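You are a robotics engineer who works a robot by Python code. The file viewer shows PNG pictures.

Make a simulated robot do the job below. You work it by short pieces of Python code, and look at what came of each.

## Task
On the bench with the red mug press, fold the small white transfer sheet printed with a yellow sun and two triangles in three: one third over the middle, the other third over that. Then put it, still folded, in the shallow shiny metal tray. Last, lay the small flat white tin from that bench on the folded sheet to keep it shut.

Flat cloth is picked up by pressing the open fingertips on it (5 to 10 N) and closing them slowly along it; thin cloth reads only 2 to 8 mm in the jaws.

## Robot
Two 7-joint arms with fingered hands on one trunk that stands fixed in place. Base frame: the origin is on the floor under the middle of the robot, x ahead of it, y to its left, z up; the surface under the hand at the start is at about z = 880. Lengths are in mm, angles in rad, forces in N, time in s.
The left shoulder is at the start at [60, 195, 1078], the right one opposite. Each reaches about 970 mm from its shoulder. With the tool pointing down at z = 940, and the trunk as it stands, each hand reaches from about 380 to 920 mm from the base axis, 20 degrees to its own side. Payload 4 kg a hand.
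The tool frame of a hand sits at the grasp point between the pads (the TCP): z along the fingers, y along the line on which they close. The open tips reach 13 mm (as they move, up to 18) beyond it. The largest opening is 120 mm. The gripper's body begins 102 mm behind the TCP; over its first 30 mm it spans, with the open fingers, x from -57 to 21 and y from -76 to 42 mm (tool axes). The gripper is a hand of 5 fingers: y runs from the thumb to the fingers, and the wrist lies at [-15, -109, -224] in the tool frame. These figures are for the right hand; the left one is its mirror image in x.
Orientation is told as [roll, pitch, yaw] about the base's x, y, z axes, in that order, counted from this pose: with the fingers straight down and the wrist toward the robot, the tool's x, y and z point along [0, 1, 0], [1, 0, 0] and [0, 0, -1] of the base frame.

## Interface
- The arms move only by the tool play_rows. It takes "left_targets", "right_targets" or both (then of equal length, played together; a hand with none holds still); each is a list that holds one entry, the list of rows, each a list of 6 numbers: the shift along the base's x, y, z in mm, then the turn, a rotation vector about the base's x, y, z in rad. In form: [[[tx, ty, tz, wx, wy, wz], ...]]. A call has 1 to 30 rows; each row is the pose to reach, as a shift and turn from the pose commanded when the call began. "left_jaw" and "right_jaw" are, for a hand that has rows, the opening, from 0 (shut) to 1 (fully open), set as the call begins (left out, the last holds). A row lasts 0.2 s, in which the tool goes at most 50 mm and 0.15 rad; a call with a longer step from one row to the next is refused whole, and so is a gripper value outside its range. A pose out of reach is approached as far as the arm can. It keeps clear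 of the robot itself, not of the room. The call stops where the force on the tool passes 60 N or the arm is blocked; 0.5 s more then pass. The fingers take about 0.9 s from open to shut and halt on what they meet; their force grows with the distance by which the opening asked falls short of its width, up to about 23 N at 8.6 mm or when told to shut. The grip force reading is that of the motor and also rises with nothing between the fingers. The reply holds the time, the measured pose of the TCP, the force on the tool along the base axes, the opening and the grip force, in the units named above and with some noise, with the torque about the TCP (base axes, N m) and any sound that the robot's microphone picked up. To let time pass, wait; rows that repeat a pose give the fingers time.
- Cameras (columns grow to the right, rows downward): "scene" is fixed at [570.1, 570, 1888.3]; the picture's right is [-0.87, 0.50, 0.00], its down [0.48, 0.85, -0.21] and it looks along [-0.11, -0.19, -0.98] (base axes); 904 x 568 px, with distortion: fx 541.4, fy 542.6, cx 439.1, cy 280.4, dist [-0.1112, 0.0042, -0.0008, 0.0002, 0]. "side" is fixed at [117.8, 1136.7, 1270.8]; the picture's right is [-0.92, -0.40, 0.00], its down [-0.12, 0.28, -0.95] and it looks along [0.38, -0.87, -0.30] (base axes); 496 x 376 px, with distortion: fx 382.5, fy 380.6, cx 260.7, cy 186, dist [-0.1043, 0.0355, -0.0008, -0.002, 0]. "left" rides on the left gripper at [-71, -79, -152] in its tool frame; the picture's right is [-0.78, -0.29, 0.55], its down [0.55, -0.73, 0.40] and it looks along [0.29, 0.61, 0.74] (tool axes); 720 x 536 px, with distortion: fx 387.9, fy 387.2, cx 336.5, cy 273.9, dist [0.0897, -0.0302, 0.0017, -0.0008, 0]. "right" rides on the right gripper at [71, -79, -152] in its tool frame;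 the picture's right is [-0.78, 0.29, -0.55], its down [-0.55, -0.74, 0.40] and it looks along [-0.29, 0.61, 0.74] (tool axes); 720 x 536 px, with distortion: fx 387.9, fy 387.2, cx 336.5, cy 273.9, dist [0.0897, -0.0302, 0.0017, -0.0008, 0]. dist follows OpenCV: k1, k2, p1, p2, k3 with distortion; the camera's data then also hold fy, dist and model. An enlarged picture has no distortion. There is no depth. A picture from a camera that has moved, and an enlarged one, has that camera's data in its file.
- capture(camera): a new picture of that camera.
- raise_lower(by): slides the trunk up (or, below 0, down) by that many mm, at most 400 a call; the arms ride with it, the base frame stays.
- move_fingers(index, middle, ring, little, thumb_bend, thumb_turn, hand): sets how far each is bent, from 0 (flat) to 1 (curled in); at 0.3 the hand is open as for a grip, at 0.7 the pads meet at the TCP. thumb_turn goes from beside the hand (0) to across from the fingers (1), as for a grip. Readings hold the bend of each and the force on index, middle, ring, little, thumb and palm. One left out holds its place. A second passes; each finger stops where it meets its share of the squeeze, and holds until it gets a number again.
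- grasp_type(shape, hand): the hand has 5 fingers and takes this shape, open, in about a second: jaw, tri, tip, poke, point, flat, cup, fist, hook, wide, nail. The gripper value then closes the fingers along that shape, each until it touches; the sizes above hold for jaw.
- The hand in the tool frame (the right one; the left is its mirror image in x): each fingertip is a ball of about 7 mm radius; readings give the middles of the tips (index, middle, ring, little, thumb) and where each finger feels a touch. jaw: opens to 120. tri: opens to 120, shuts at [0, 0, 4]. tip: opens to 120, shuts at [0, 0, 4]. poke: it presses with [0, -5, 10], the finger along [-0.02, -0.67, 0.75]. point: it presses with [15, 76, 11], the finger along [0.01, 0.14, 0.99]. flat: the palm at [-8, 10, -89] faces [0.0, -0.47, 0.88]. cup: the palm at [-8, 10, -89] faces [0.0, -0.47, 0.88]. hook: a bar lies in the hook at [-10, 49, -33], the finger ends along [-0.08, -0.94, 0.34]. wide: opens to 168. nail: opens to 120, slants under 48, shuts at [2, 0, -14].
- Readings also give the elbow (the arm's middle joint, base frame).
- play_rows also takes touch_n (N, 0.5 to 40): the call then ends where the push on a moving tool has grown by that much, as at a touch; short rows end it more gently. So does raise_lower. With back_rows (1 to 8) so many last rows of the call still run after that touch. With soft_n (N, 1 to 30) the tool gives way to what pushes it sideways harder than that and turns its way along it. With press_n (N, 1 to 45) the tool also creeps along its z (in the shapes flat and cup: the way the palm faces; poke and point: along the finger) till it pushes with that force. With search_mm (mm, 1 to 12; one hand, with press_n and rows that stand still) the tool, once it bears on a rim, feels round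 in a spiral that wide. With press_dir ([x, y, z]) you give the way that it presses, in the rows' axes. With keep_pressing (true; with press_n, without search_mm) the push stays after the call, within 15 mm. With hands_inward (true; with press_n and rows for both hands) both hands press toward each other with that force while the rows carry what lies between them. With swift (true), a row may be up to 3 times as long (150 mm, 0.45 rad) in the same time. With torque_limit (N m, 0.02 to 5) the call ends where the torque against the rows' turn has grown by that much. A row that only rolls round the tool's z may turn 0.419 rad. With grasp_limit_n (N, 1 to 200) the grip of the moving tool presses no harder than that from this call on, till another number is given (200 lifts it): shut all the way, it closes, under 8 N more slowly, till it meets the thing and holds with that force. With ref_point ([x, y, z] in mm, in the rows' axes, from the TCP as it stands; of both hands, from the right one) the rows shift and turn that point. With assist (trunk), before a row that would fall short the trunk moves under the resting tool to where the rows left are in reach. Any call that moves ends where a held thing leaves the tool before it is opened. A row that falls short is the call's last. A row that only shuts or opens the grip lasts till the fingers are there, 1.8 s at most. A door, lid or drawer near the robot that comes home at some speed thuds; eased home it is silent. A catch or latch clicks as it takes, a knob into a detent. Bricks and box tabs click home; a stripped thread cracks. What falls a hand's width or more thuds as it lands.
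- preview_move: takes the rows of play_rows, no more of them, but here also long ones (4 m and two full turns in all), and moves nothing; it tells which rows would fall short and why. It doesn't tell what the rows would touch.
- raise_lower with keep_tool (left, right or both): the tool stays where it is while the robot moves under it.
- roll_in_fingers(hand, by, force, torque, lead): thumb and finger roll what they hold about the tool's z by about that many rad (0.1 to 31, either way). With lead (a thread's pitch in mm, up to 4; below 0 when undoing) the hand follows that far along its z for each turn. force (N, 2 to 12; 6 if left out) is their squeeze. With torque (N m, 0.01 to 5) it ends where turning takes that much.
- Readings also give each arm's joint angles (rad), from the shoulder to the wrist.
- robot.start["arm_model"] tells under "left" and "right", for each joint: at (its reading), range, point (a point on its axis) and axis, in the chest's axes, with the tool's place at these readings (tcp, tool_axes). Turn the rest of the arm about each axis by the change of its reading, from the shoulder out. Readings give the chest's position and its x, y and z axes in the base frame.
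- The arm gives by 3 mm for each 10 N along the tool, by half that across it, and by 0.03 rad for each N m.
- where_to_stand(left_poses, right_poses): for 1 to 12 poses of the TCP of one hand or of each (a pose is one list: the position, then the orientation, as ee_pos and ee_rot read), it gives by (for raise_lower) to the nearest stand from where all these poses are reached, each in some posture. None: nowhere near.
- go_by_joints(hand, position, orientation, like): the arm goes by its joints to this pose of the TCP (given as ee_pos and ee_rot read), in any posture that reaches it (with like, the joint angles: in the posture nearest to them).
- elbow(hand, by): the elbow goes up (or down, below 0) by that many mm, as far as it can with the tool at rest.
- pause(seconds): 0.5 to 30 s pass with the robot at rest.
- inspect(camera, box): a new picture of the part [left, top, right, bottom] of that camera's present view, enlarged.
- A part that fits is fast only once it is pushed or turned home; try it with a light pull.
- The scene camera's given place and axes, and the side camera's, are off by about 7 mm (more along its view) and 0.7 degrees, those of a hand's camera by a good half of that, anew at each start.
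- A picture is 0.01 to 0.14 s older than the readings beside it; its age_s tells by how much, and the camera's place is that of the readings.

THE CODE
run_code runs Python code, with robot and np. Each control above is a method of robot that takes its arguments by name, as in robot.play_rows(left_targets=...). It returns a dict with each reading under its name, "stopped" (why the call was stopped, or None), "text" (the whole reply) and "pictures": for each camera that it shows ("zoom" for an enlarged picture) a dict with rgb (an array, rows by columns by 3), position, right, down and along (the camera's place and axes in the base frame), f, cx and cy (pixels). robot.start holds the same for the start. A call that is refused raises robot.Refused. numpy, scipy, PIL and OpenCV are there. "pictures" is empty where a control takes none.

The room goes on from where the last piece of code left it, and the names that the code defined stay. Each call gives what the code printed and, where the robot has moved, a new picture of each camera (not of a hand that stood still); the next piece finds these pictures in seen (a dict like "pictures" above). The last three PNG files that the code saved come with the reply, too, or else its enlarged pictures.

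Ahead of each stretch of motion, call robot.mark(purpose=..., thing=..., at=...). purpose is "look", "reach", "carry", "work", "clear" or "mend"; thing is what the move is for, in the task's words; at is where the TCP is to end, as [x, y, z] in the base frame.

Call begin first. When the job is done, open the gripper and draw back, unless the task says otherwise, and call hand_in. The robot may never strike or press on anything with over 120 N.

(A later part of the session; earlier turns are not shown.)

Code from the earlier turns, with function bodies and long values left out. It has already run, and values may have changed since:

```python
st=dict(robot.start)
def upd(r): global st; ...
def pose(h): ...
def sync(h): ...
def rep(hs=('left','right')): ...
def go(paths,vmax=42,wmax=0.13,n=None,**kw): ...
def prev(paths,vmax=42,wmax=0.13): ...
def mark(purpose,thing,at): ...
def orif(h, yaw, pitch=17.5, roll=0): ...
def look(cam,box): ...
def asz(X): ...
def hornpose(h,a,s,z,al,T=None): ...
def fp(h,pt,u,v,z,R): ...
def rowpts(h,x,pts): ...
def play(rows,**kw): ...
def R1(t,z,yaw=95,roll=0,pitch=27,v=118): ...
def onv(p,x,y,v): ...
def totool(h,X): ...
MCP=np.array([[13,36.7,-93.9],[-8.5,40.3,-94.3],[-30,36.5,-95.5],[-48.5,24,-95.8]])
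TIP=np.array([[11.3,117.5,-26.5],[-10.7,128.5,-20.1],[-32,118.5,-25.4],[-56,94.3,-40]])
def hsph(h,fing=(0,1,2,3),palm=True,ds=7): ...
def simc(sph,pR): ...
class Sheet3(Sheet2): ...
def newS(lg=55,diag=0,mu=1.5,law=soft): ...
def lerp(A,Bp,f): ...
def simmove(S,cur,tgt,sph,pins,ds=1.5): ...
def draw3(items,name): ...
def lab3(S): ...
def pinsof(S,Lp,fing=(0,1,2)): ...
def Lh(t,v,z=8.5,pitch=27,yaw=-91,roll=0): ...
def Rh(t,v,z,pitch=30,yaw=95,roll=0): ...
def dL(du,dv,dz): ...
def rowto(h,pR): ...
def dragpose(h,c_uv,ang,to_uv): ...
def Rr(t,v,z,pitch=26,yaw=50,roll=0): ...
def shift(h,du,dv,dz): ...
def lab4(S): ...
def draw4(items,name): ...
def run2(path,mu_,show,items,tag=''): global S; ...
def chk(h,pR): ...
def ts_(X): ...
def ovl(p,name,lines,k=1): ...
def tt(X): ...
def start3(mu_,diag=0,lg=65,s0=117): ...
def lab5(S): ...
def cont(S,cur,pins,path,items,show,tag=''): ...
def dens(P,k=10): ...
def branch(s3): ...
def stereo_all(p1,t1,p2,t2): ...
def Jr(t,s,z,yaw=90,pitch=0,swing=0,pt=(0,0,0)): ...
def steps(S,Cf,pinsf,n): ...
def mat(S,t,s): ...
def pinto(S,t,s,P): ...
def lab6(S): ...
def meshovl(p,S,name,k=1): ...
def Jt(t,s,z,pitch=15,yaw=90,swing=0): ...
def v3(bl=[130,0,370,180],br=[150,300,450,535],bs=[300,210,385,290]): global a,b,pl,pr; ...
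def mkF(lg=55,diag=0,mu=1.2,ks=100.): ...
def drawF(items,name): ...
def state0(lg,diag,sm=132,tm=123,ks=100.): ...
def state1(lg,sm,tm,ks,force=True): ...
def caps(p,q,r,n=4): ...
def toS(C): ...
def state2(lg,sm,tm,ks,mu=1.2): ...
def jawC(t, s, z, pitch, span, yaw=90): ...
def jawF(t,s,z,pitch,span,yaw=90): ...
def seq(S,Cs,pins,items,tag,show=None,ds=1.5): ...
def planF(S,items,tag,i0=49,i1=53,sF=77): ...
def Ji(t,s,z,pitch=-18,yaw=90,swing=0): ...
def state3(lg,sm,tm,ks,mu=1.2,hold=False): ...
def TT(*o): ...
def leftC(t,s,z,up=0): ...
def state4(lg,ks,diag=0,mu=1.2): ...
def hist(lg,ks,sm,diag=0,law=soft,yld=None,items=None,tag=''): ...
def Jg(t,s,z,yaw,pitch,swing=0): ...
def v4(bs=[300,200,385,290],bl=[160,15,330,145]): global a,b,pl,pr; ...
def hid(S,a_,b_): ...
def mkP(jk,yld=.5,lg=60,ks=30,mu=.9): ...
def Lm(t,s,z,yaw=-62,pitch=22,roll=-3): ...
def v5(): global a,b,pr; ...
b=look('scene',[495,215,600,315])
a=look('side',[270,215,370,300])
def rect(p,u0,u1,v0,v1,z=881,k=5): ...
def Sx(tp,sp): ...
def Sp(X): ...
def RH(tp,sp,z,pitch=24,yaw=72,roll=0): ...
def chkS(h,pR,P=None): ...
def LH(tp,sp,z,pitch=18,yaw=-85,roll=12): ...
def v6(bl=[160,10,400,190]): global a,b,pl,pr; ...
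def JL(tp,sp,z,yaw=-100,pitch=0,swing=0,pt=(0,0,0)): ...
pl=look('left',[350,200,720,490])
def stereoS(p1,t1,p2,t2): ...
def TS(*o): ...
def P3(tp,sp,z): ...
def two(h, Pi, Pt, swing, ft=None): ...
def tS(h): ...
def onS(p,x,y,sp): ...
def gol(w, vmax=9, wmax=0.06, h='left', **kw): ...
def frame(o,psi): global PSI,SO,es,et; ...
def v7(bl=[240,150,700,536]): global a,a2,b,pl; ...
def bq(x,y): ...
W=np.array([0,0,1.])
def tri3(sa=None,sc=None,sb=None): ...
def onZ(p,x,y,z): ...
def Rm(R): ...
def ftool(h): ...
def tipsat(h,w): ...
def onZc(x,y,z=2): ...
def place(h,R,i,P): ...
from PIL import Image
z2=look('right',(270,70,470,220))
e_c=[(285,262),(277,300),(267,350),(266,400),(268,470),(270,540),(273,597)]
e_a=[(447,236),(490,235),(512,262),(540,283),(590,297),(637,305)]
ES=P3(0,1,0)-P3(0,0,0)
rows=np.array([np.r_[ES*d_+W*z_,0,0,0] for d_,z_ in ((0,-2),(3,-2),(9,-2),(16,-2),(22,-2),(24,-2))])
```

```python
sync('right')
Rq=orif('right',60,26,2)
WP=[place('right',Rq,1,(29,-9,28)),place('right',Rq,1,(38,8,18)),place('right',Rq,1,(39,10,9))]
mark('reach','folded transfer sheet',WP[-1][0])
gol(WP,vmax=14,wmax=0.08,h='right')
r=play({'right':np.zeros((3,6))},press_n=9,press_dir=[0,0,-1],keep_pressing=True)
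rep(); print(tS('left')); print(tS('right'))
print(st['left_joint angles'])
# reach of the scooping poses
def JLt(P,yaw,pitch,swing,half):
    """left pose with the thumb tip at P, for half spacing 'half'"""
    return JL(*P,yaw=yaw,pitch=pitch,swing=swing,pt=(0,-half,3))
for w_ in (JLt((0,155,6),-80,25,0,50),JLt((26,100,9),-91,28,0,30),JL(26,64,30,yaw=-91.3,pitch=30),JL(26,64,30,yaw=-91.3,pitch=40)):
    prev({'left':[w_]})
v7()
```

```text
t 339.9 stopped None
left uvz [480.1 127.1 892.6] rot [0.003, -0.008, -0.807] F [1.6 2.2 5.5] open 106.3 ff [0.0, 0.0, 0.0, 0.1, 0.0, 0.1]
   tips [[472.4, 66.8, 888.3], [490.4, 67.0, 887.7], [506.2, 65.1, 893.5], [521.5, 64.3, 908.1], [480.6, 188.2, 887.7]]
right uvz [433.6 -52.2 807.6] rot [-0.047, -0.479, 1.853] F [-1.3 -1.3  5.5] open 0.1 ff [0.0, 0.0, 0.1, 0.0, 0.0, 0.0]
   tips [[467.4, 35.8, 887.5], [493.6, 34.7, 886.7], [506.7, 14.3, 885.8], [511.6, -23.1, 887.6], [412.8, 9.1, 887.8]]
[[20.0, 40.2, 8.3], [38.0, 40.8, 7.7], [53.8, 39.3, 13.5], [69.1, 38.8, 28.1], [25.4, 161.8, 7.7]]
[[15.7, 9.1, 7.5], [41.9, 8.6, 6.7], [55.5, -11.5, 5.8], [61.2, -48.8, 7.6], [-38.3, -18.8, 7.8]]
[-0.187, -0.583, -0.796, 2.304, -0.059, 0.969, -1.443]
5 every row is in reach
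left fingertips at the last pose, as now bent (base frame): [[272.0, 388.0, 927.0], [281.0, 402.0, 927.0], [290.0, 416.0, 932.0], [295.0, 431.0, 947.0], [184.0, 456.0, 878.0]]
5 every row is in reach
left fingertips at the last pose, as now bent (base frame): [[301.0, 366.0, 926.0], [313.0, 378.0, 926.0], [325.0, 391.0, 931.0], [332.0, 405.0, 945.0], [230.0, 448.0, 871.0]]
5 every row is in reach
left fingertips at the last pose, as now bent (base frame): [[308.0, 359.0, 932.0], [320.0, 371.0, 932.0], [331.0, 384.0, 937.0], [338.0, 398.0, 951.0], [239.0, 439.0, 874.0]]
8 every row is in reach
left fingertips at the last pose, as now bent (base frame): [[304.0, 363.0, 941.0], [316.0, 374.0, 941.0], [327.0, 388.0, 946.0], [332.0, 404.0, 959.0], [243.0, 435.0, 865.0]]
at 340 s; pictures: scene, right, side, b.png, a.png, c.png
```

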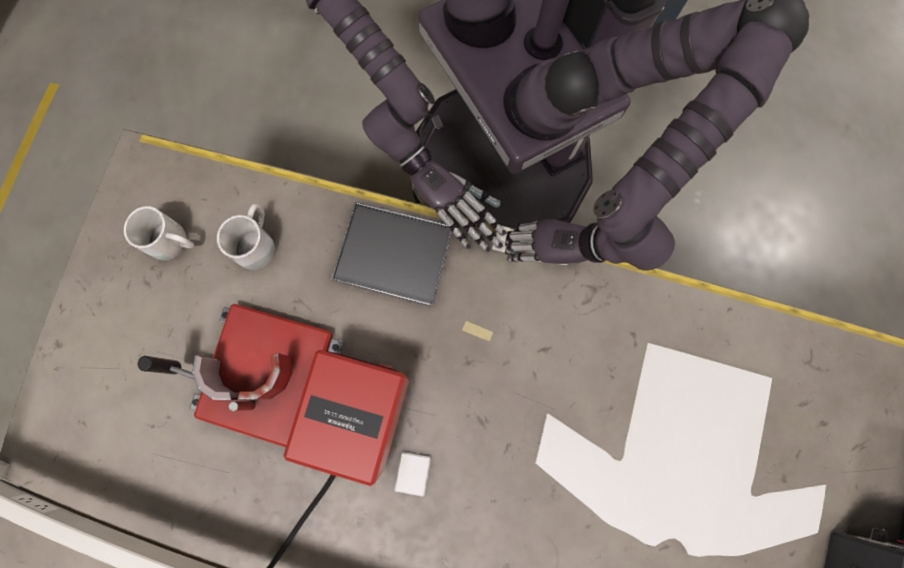

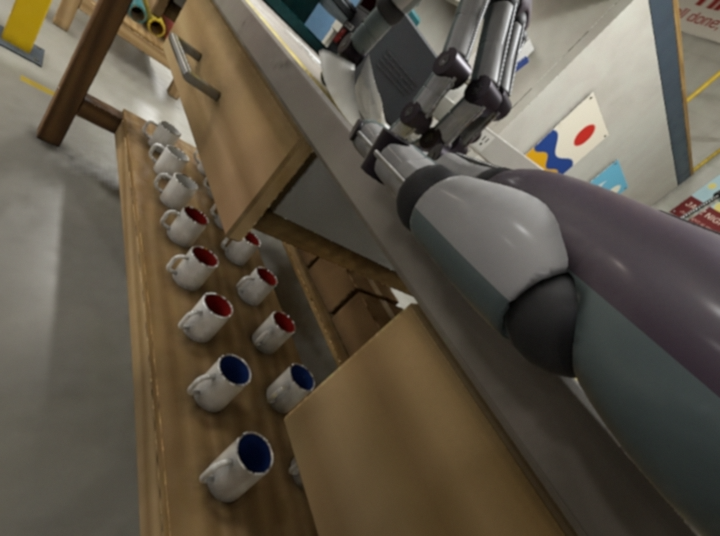

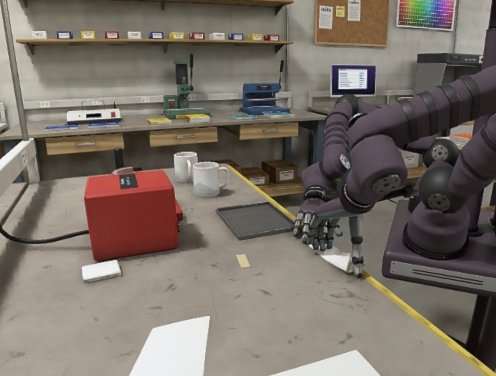

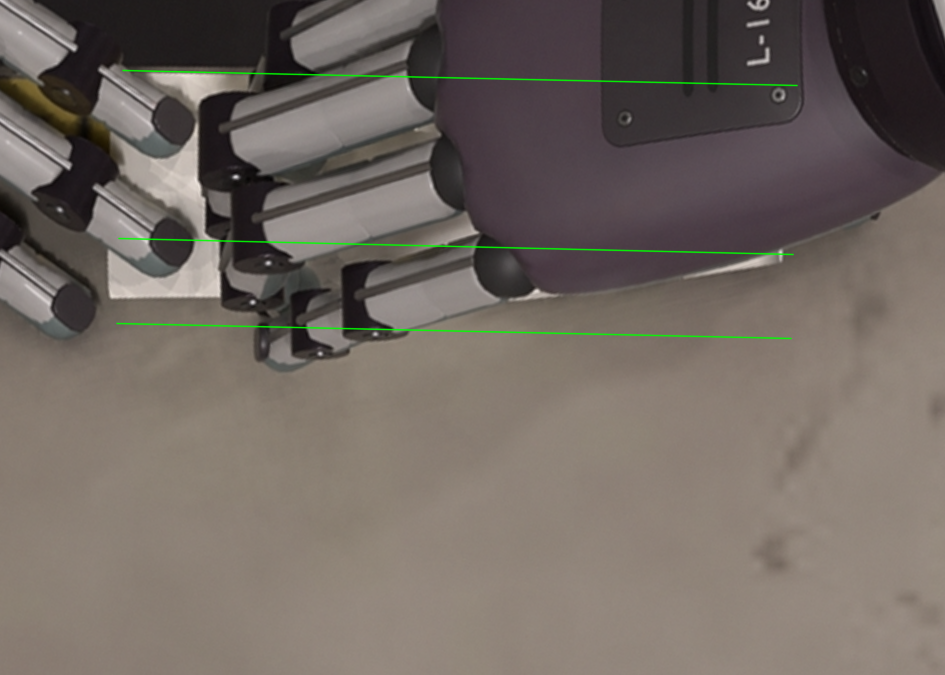

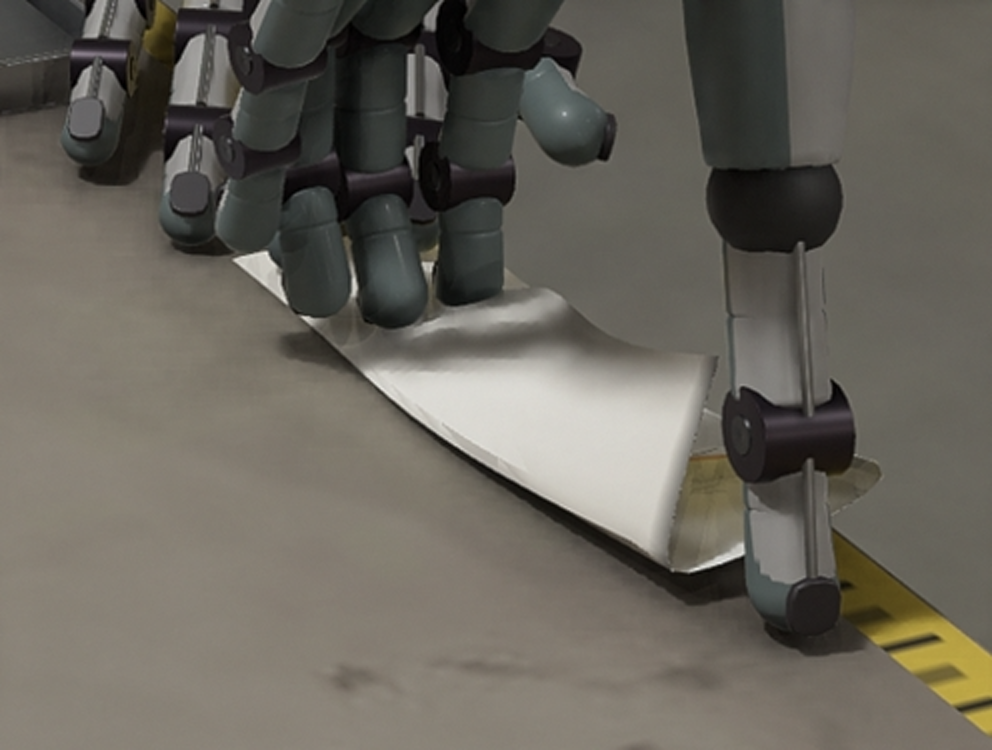

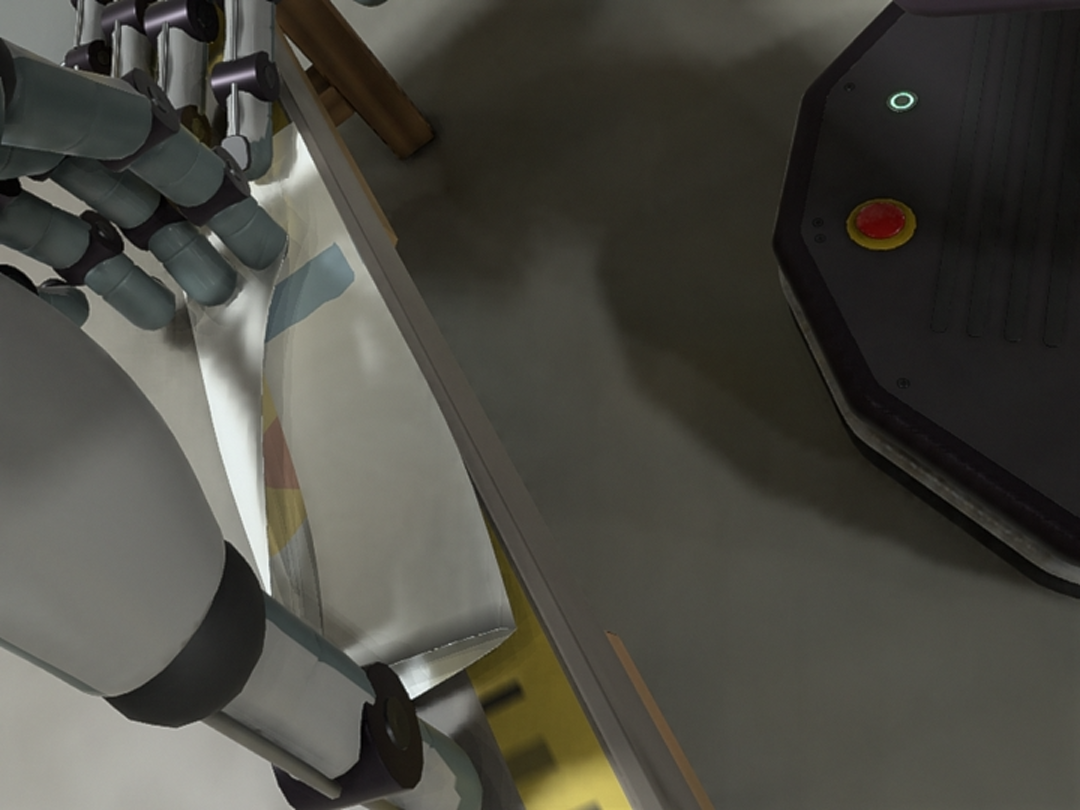

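```python
sync('left')
WP=[JLt((25,164,11),-91,5,0,60.5),JLt((19,177,12),-90,15,0,60.5),JLt((11,186,12),-89,22,0,60.5)]
wE=JLt((2,165,9.5),-88,30,0,37.5)
mark('reach','folded transfer sheet',wE[0])
gol(WP,vmax=14,wmax=0.09)
go({'left':[wE]},vmax=8,wmax=0.07,left_jaw=0.5,grasp_limit_n=200)
rep(); print(tS('left')); print(tS('right'))
v7()
```

```text
t 343.5 stopped None
left uvz [458.6 160.  908.2] rot [-0.004, -0.514, -0.752] F [-0.3 -0.7 -0.6] open 53.9 ff [0.0, 0.1, 0.1, 0.0, 0.0, 0.1]
   tips [[453.3, 134.8, 919.0], [469.6, 128.3, 921.0], [487.9, 128.8, 926.9], [502.5, 134.3, 941.4], [456.4, 176.8, 895.9]]
right uvz [435.2 -50.3 810.2] rot [-0.048, -0.49, 1.85] F [-0.3 -1.   9.3] open 0.1 ff [0.0, 0.0, 0.0, 0.0, 0.1, 0.1]
   tips [[467.3, 35.3, 887.4], [493.5, 36.1, 887.5], [508.1, 15.2, 889.5], [512.8, -22.2, 890.9], [414.2, 10.3, 890.8]]
[[-0.7, 107.8, 39.0], [15.8, 101.6, 41.0], [34.1, 102.5, 46.9], [48.5, 108.4, 61.4], [1.5, 149.8, 15.9]]
[[15.6, 8.6, 7.4], [41.8, 10.0, 7.5], [56.8, -10.6, 9.5], [62.4, -47.8, 10.9], [-36.9, -17.6, 10.8]]
at 344 s; pictures: scene, left, side, b.png, a.png, c.png
```

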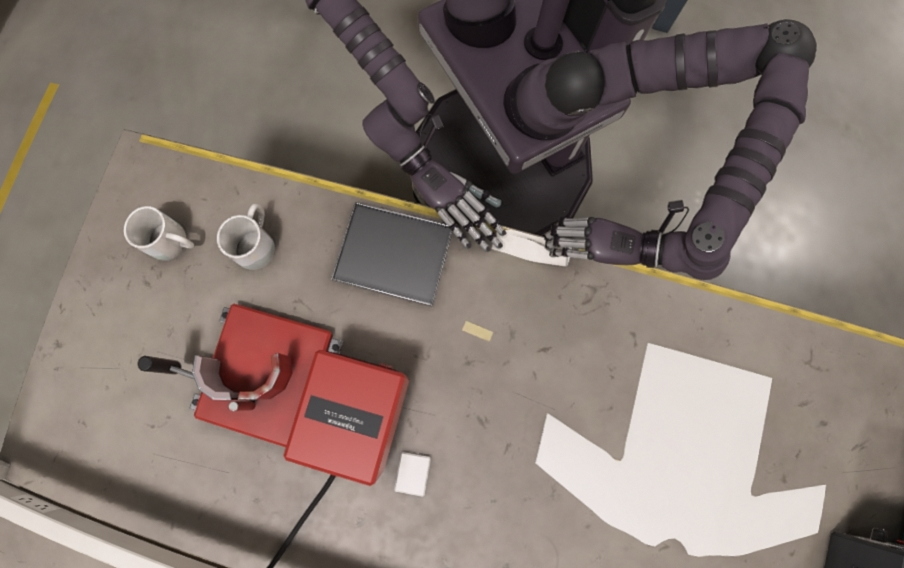

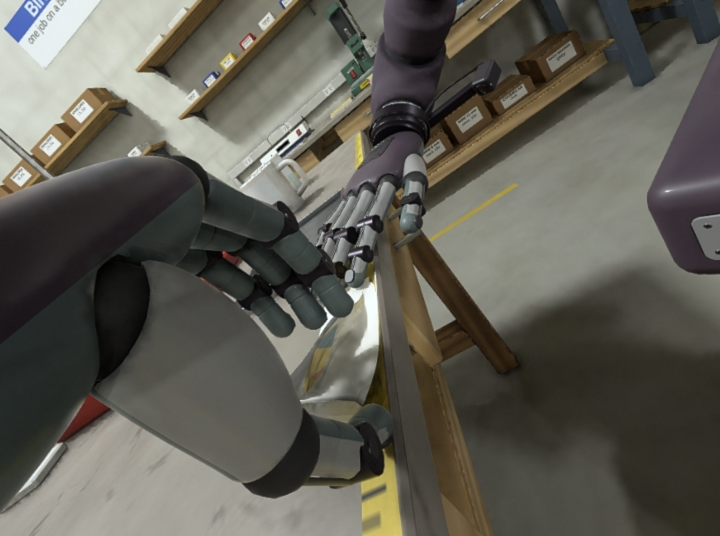

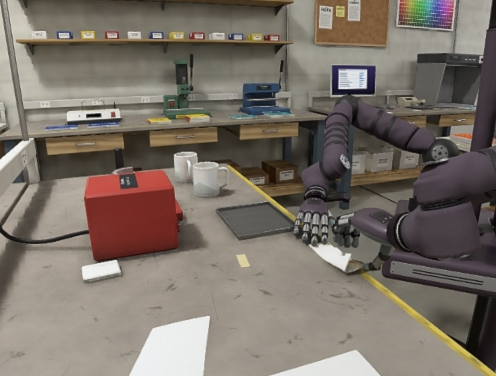

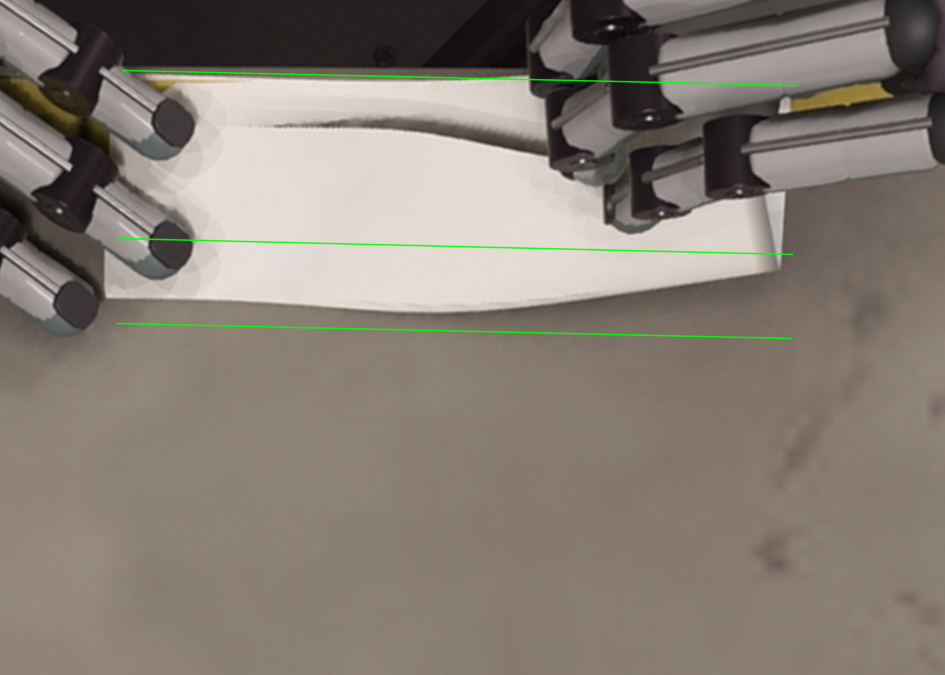

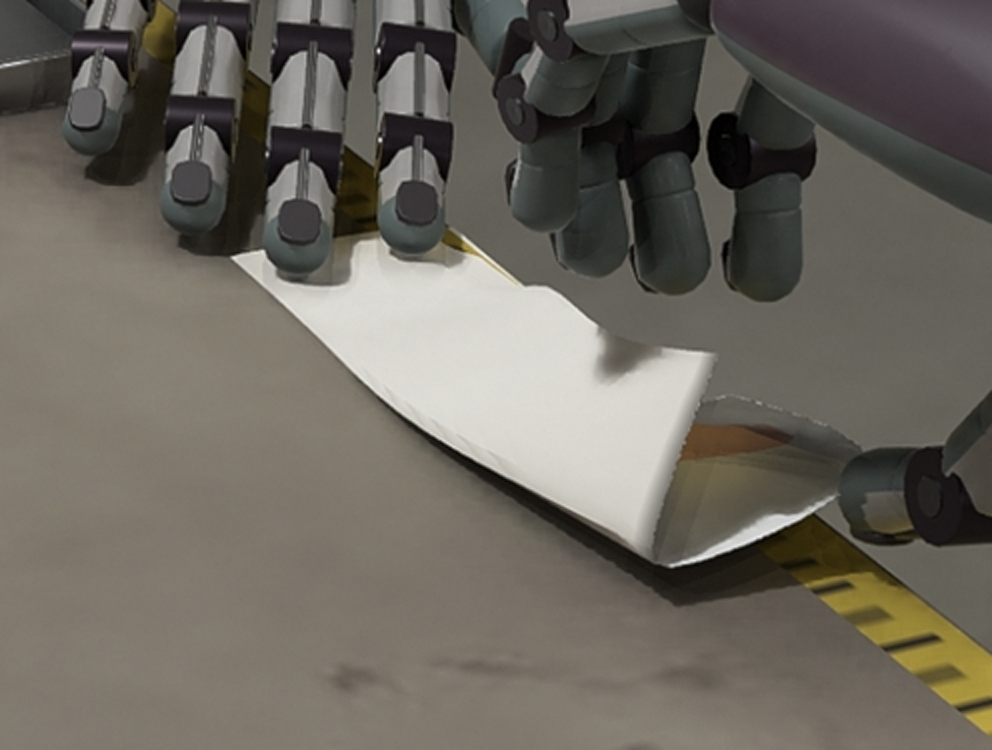

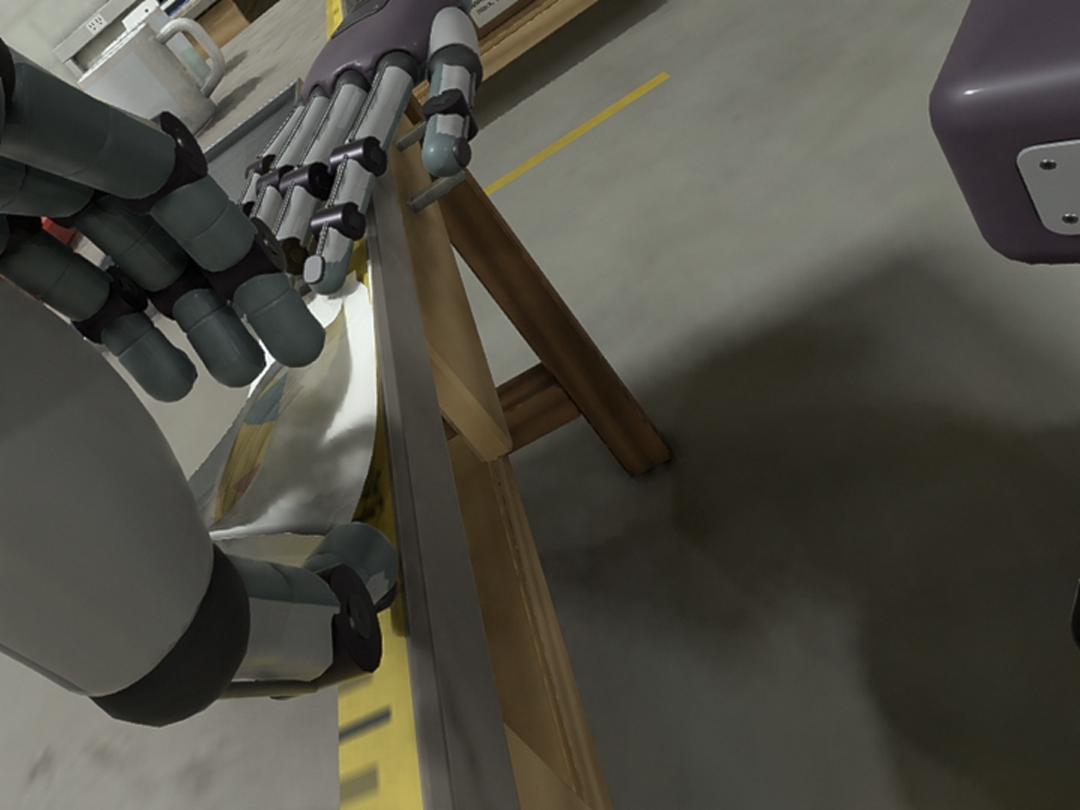

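```python
r=robot.capture(camera='left'); print(r['text'][:900])
try: upd(r)
except Exception as e_: print(e_)
print(tS('left'))
v7()
```

```text
taken
[[-0.7, 107.8, 39.0], [15.8, 101.6, 41.0], [34.1, 102.5, 46.9], [48.5, 108.4, 61.4], [1.5, 149.8, 15.9]]
at 344 s; pictures: b.png, a.png, c.png
```

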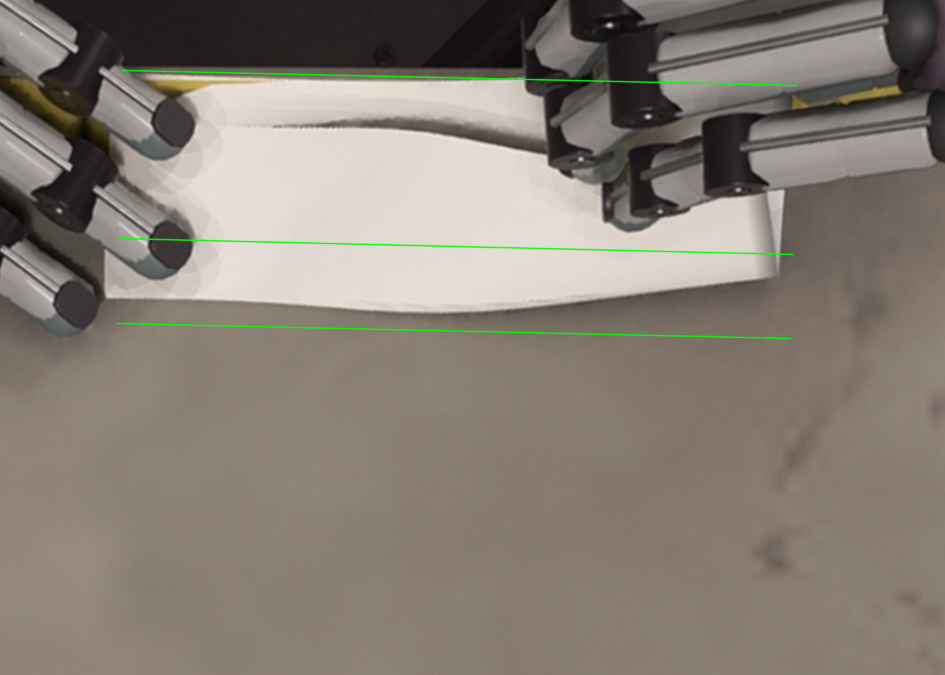

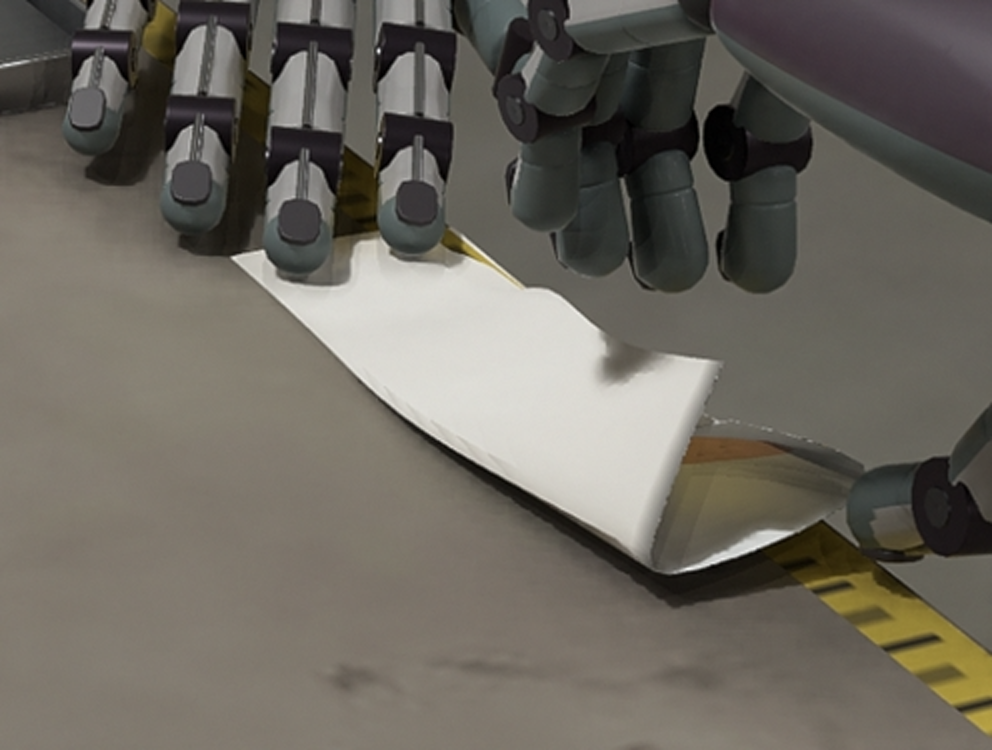

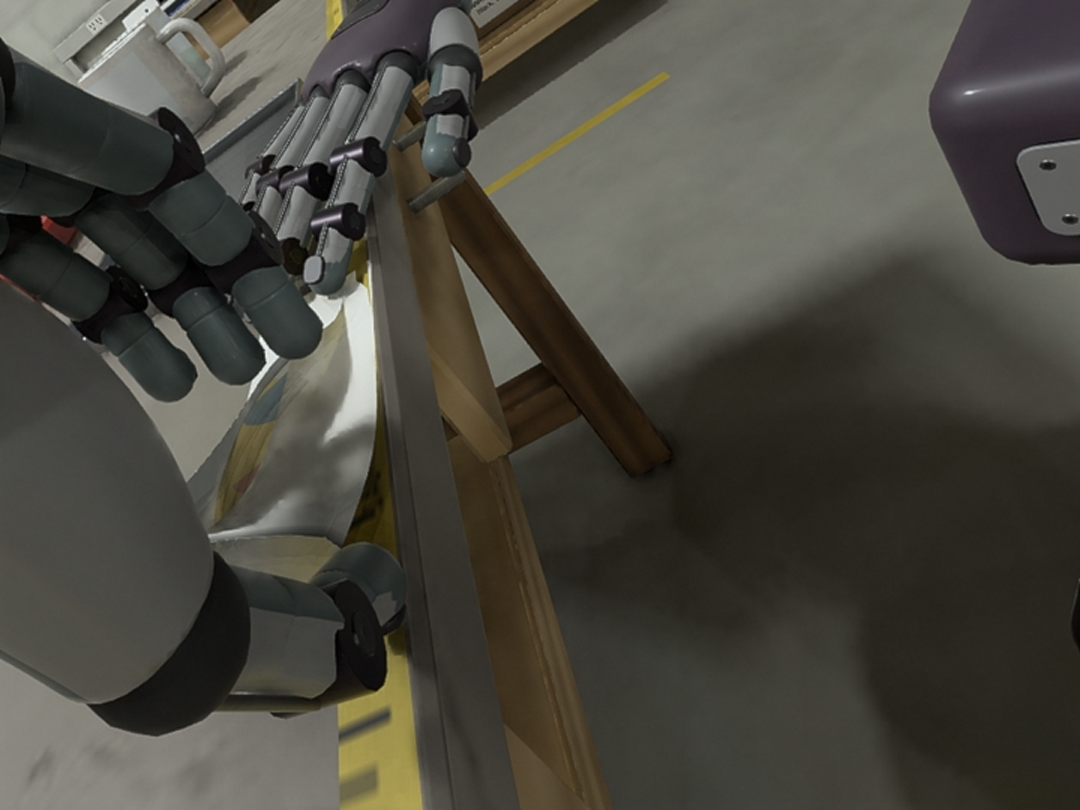

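```python
r=robot.pause(seconds=0.5); upd(r); rep(['left']); print(tS('left'), st['left_bend'], st['left_fingertips'])
v7()
z2=look('right',(270,20,430,140)); Image.fromarray(z2['rgb']).resize((1080,810),Image.LANCZOS).save('b.png')
```

```text
t 344.1 stopped None
left uvz [456.8 158.8 909.6] rot [-0.005, -0.515, -0.751] F [-0.2 -1.6  4.1] open 60.9 ff [0.0, 0.0, 0.1, 0.0, 3.7, 0.1]
   tips [[451.8, 124.7, 924.8], [469.1, 124.1, 923.8], [486.2, 127.7, 928.3], [500.8, 133.1, 942.8], [456.0, 186.6, 887.9]]
[[-1.9, 97.6, 44.8], [15.4, 97.4, 43.8], [32.4, 101.4, 48.3], [46.9, 107.1, 62.8], [0.9, 159.6, 7.9]] [0.5, 0.5, 0.5, 0.5, 0.5, 1.0] [[-6.1, 37.0, 3.5], [11.1, 37.5, 4.9], [28.3, 37.2, -0.6], [43.0, 40.0, -15.7], [0.2, -34.9, 5.2]]
at 344 s; pictures: scene, left, side, a.png, c.png, b.png
```

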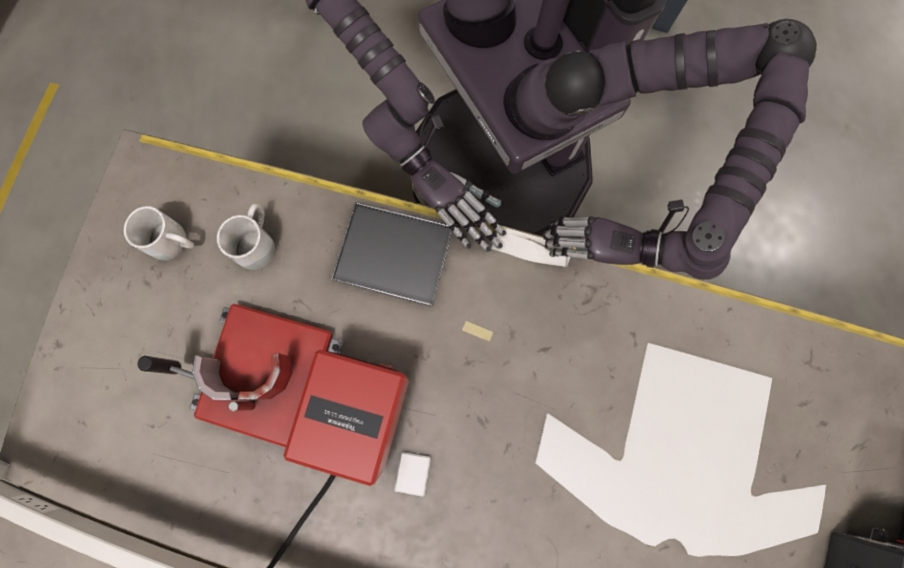

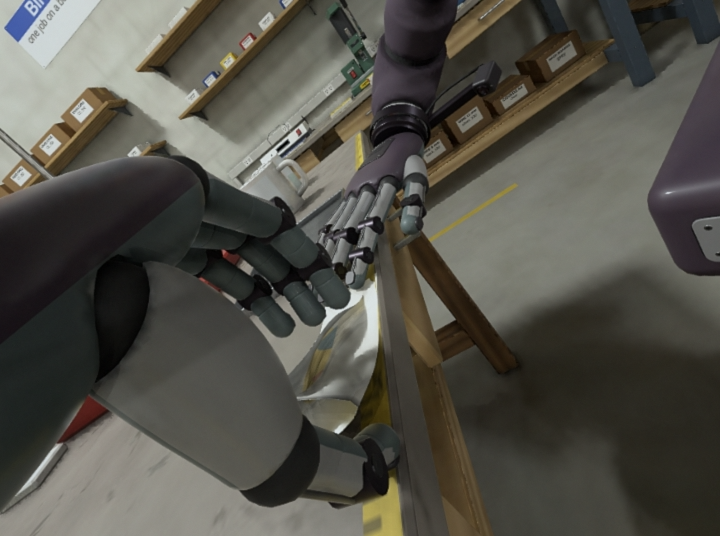

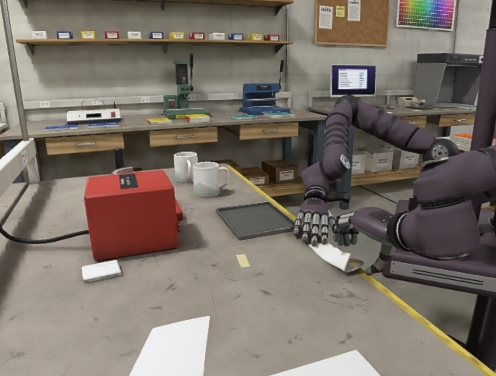

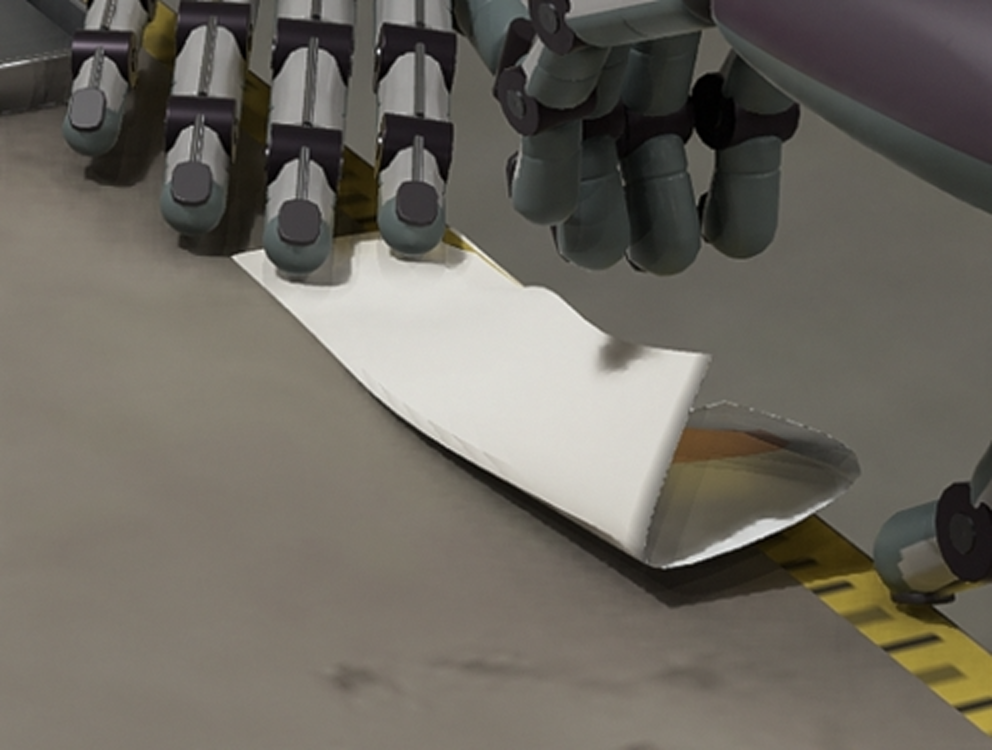

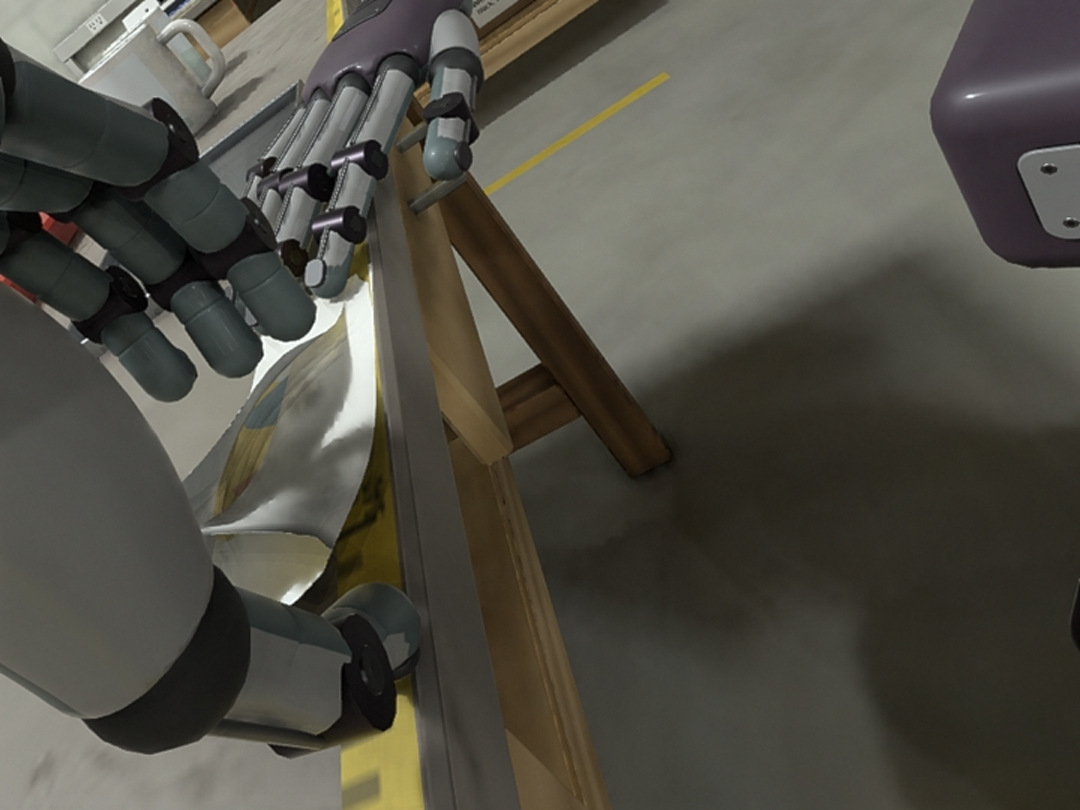

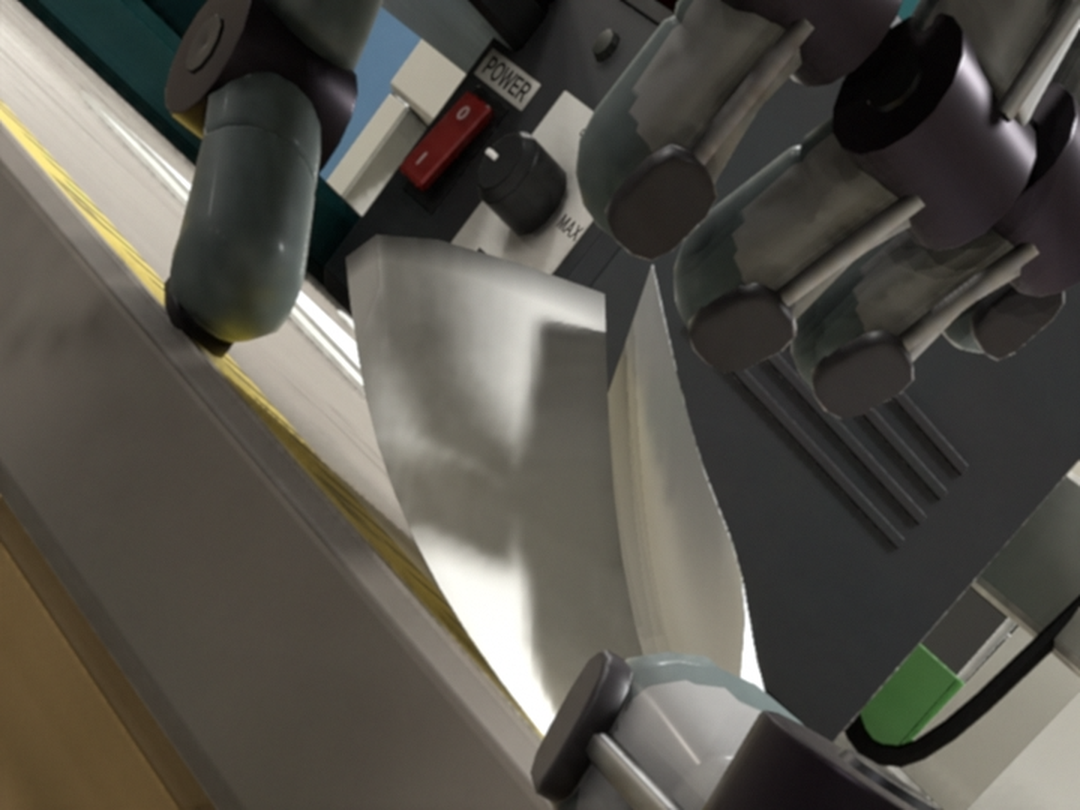

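```python
def JLth(P,yaw,pitch,swing=0,y=-35,z=5): return JL(*P,yaw=yaw,pitch=pitch,swing=swing,pt=(0,y,z))
WP=[JLth((1,156,10.5),-88,30.5),JLth((1.5,142,10.5),-88,31),JLth((11,136,14),-89,32),JLth((24,132,18),-90.5,33)]
mark('reach','folded transfer sheet',JL(26,66,30,yaw=-91.3,pitch=33)[0])
gol(WP,vmax=6,wmax=0.05)
rep(); print(tS('left')); print(tS('right'))
v7()
z2=look('right',(270,20,430,140)); Image.fromarray(z2['rgb']).resize((1080,810),Image.LANCZOS).save('b.png')
```

```text
t 346.5 stopped None
left uvz [475.4 130.3 920.1] rot [-0.001, -0.565, -0.791] F [ 0.  -0.8  0. ] open 62.0 ff [0.0, 0.1, 0.0, 0.0, 0.0, 0.1]
   tips [[469.1, 97.2, 937.0], [486.3, 96.0, 936.0], [503.5, 99.0, 940.5], [518.3, 104.7, 954.7], [475.9, 161.2, 898.0]]
right uvz [435.4 -50.5 810.2] rot [-0.047, -0.485, 1.85] F [0.4 1.6 8.9] open 114.4 ff [0.0, 0.0, 0.0, 0.1, 0.0, 0.0]
   tips [[467.7, 35.4, 887.0], [493.7, 35.2, 887.6], [508.5, 15.3, 889.0], [513.3, -22.1, 890.5], [414.6, 10.4, 890.6]]
[[16.0, 70.5, 57.0], [33.2, 69.7, 56.0], [50.3, 73.1, 60.5], [65.0, 79.1, 74.7], [21.3, 134.7, 18.0]]
[[16.0, 8.7, 7.0], [42.0, 9.1, 7.6], [57.2, -10.5, 9.0], [62.9, -47.7, 10.5], [-36.5, -17.5, 10.6]]
at 346 s; pictures: scene, right, left, side, a.png, c.png, b.png
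```

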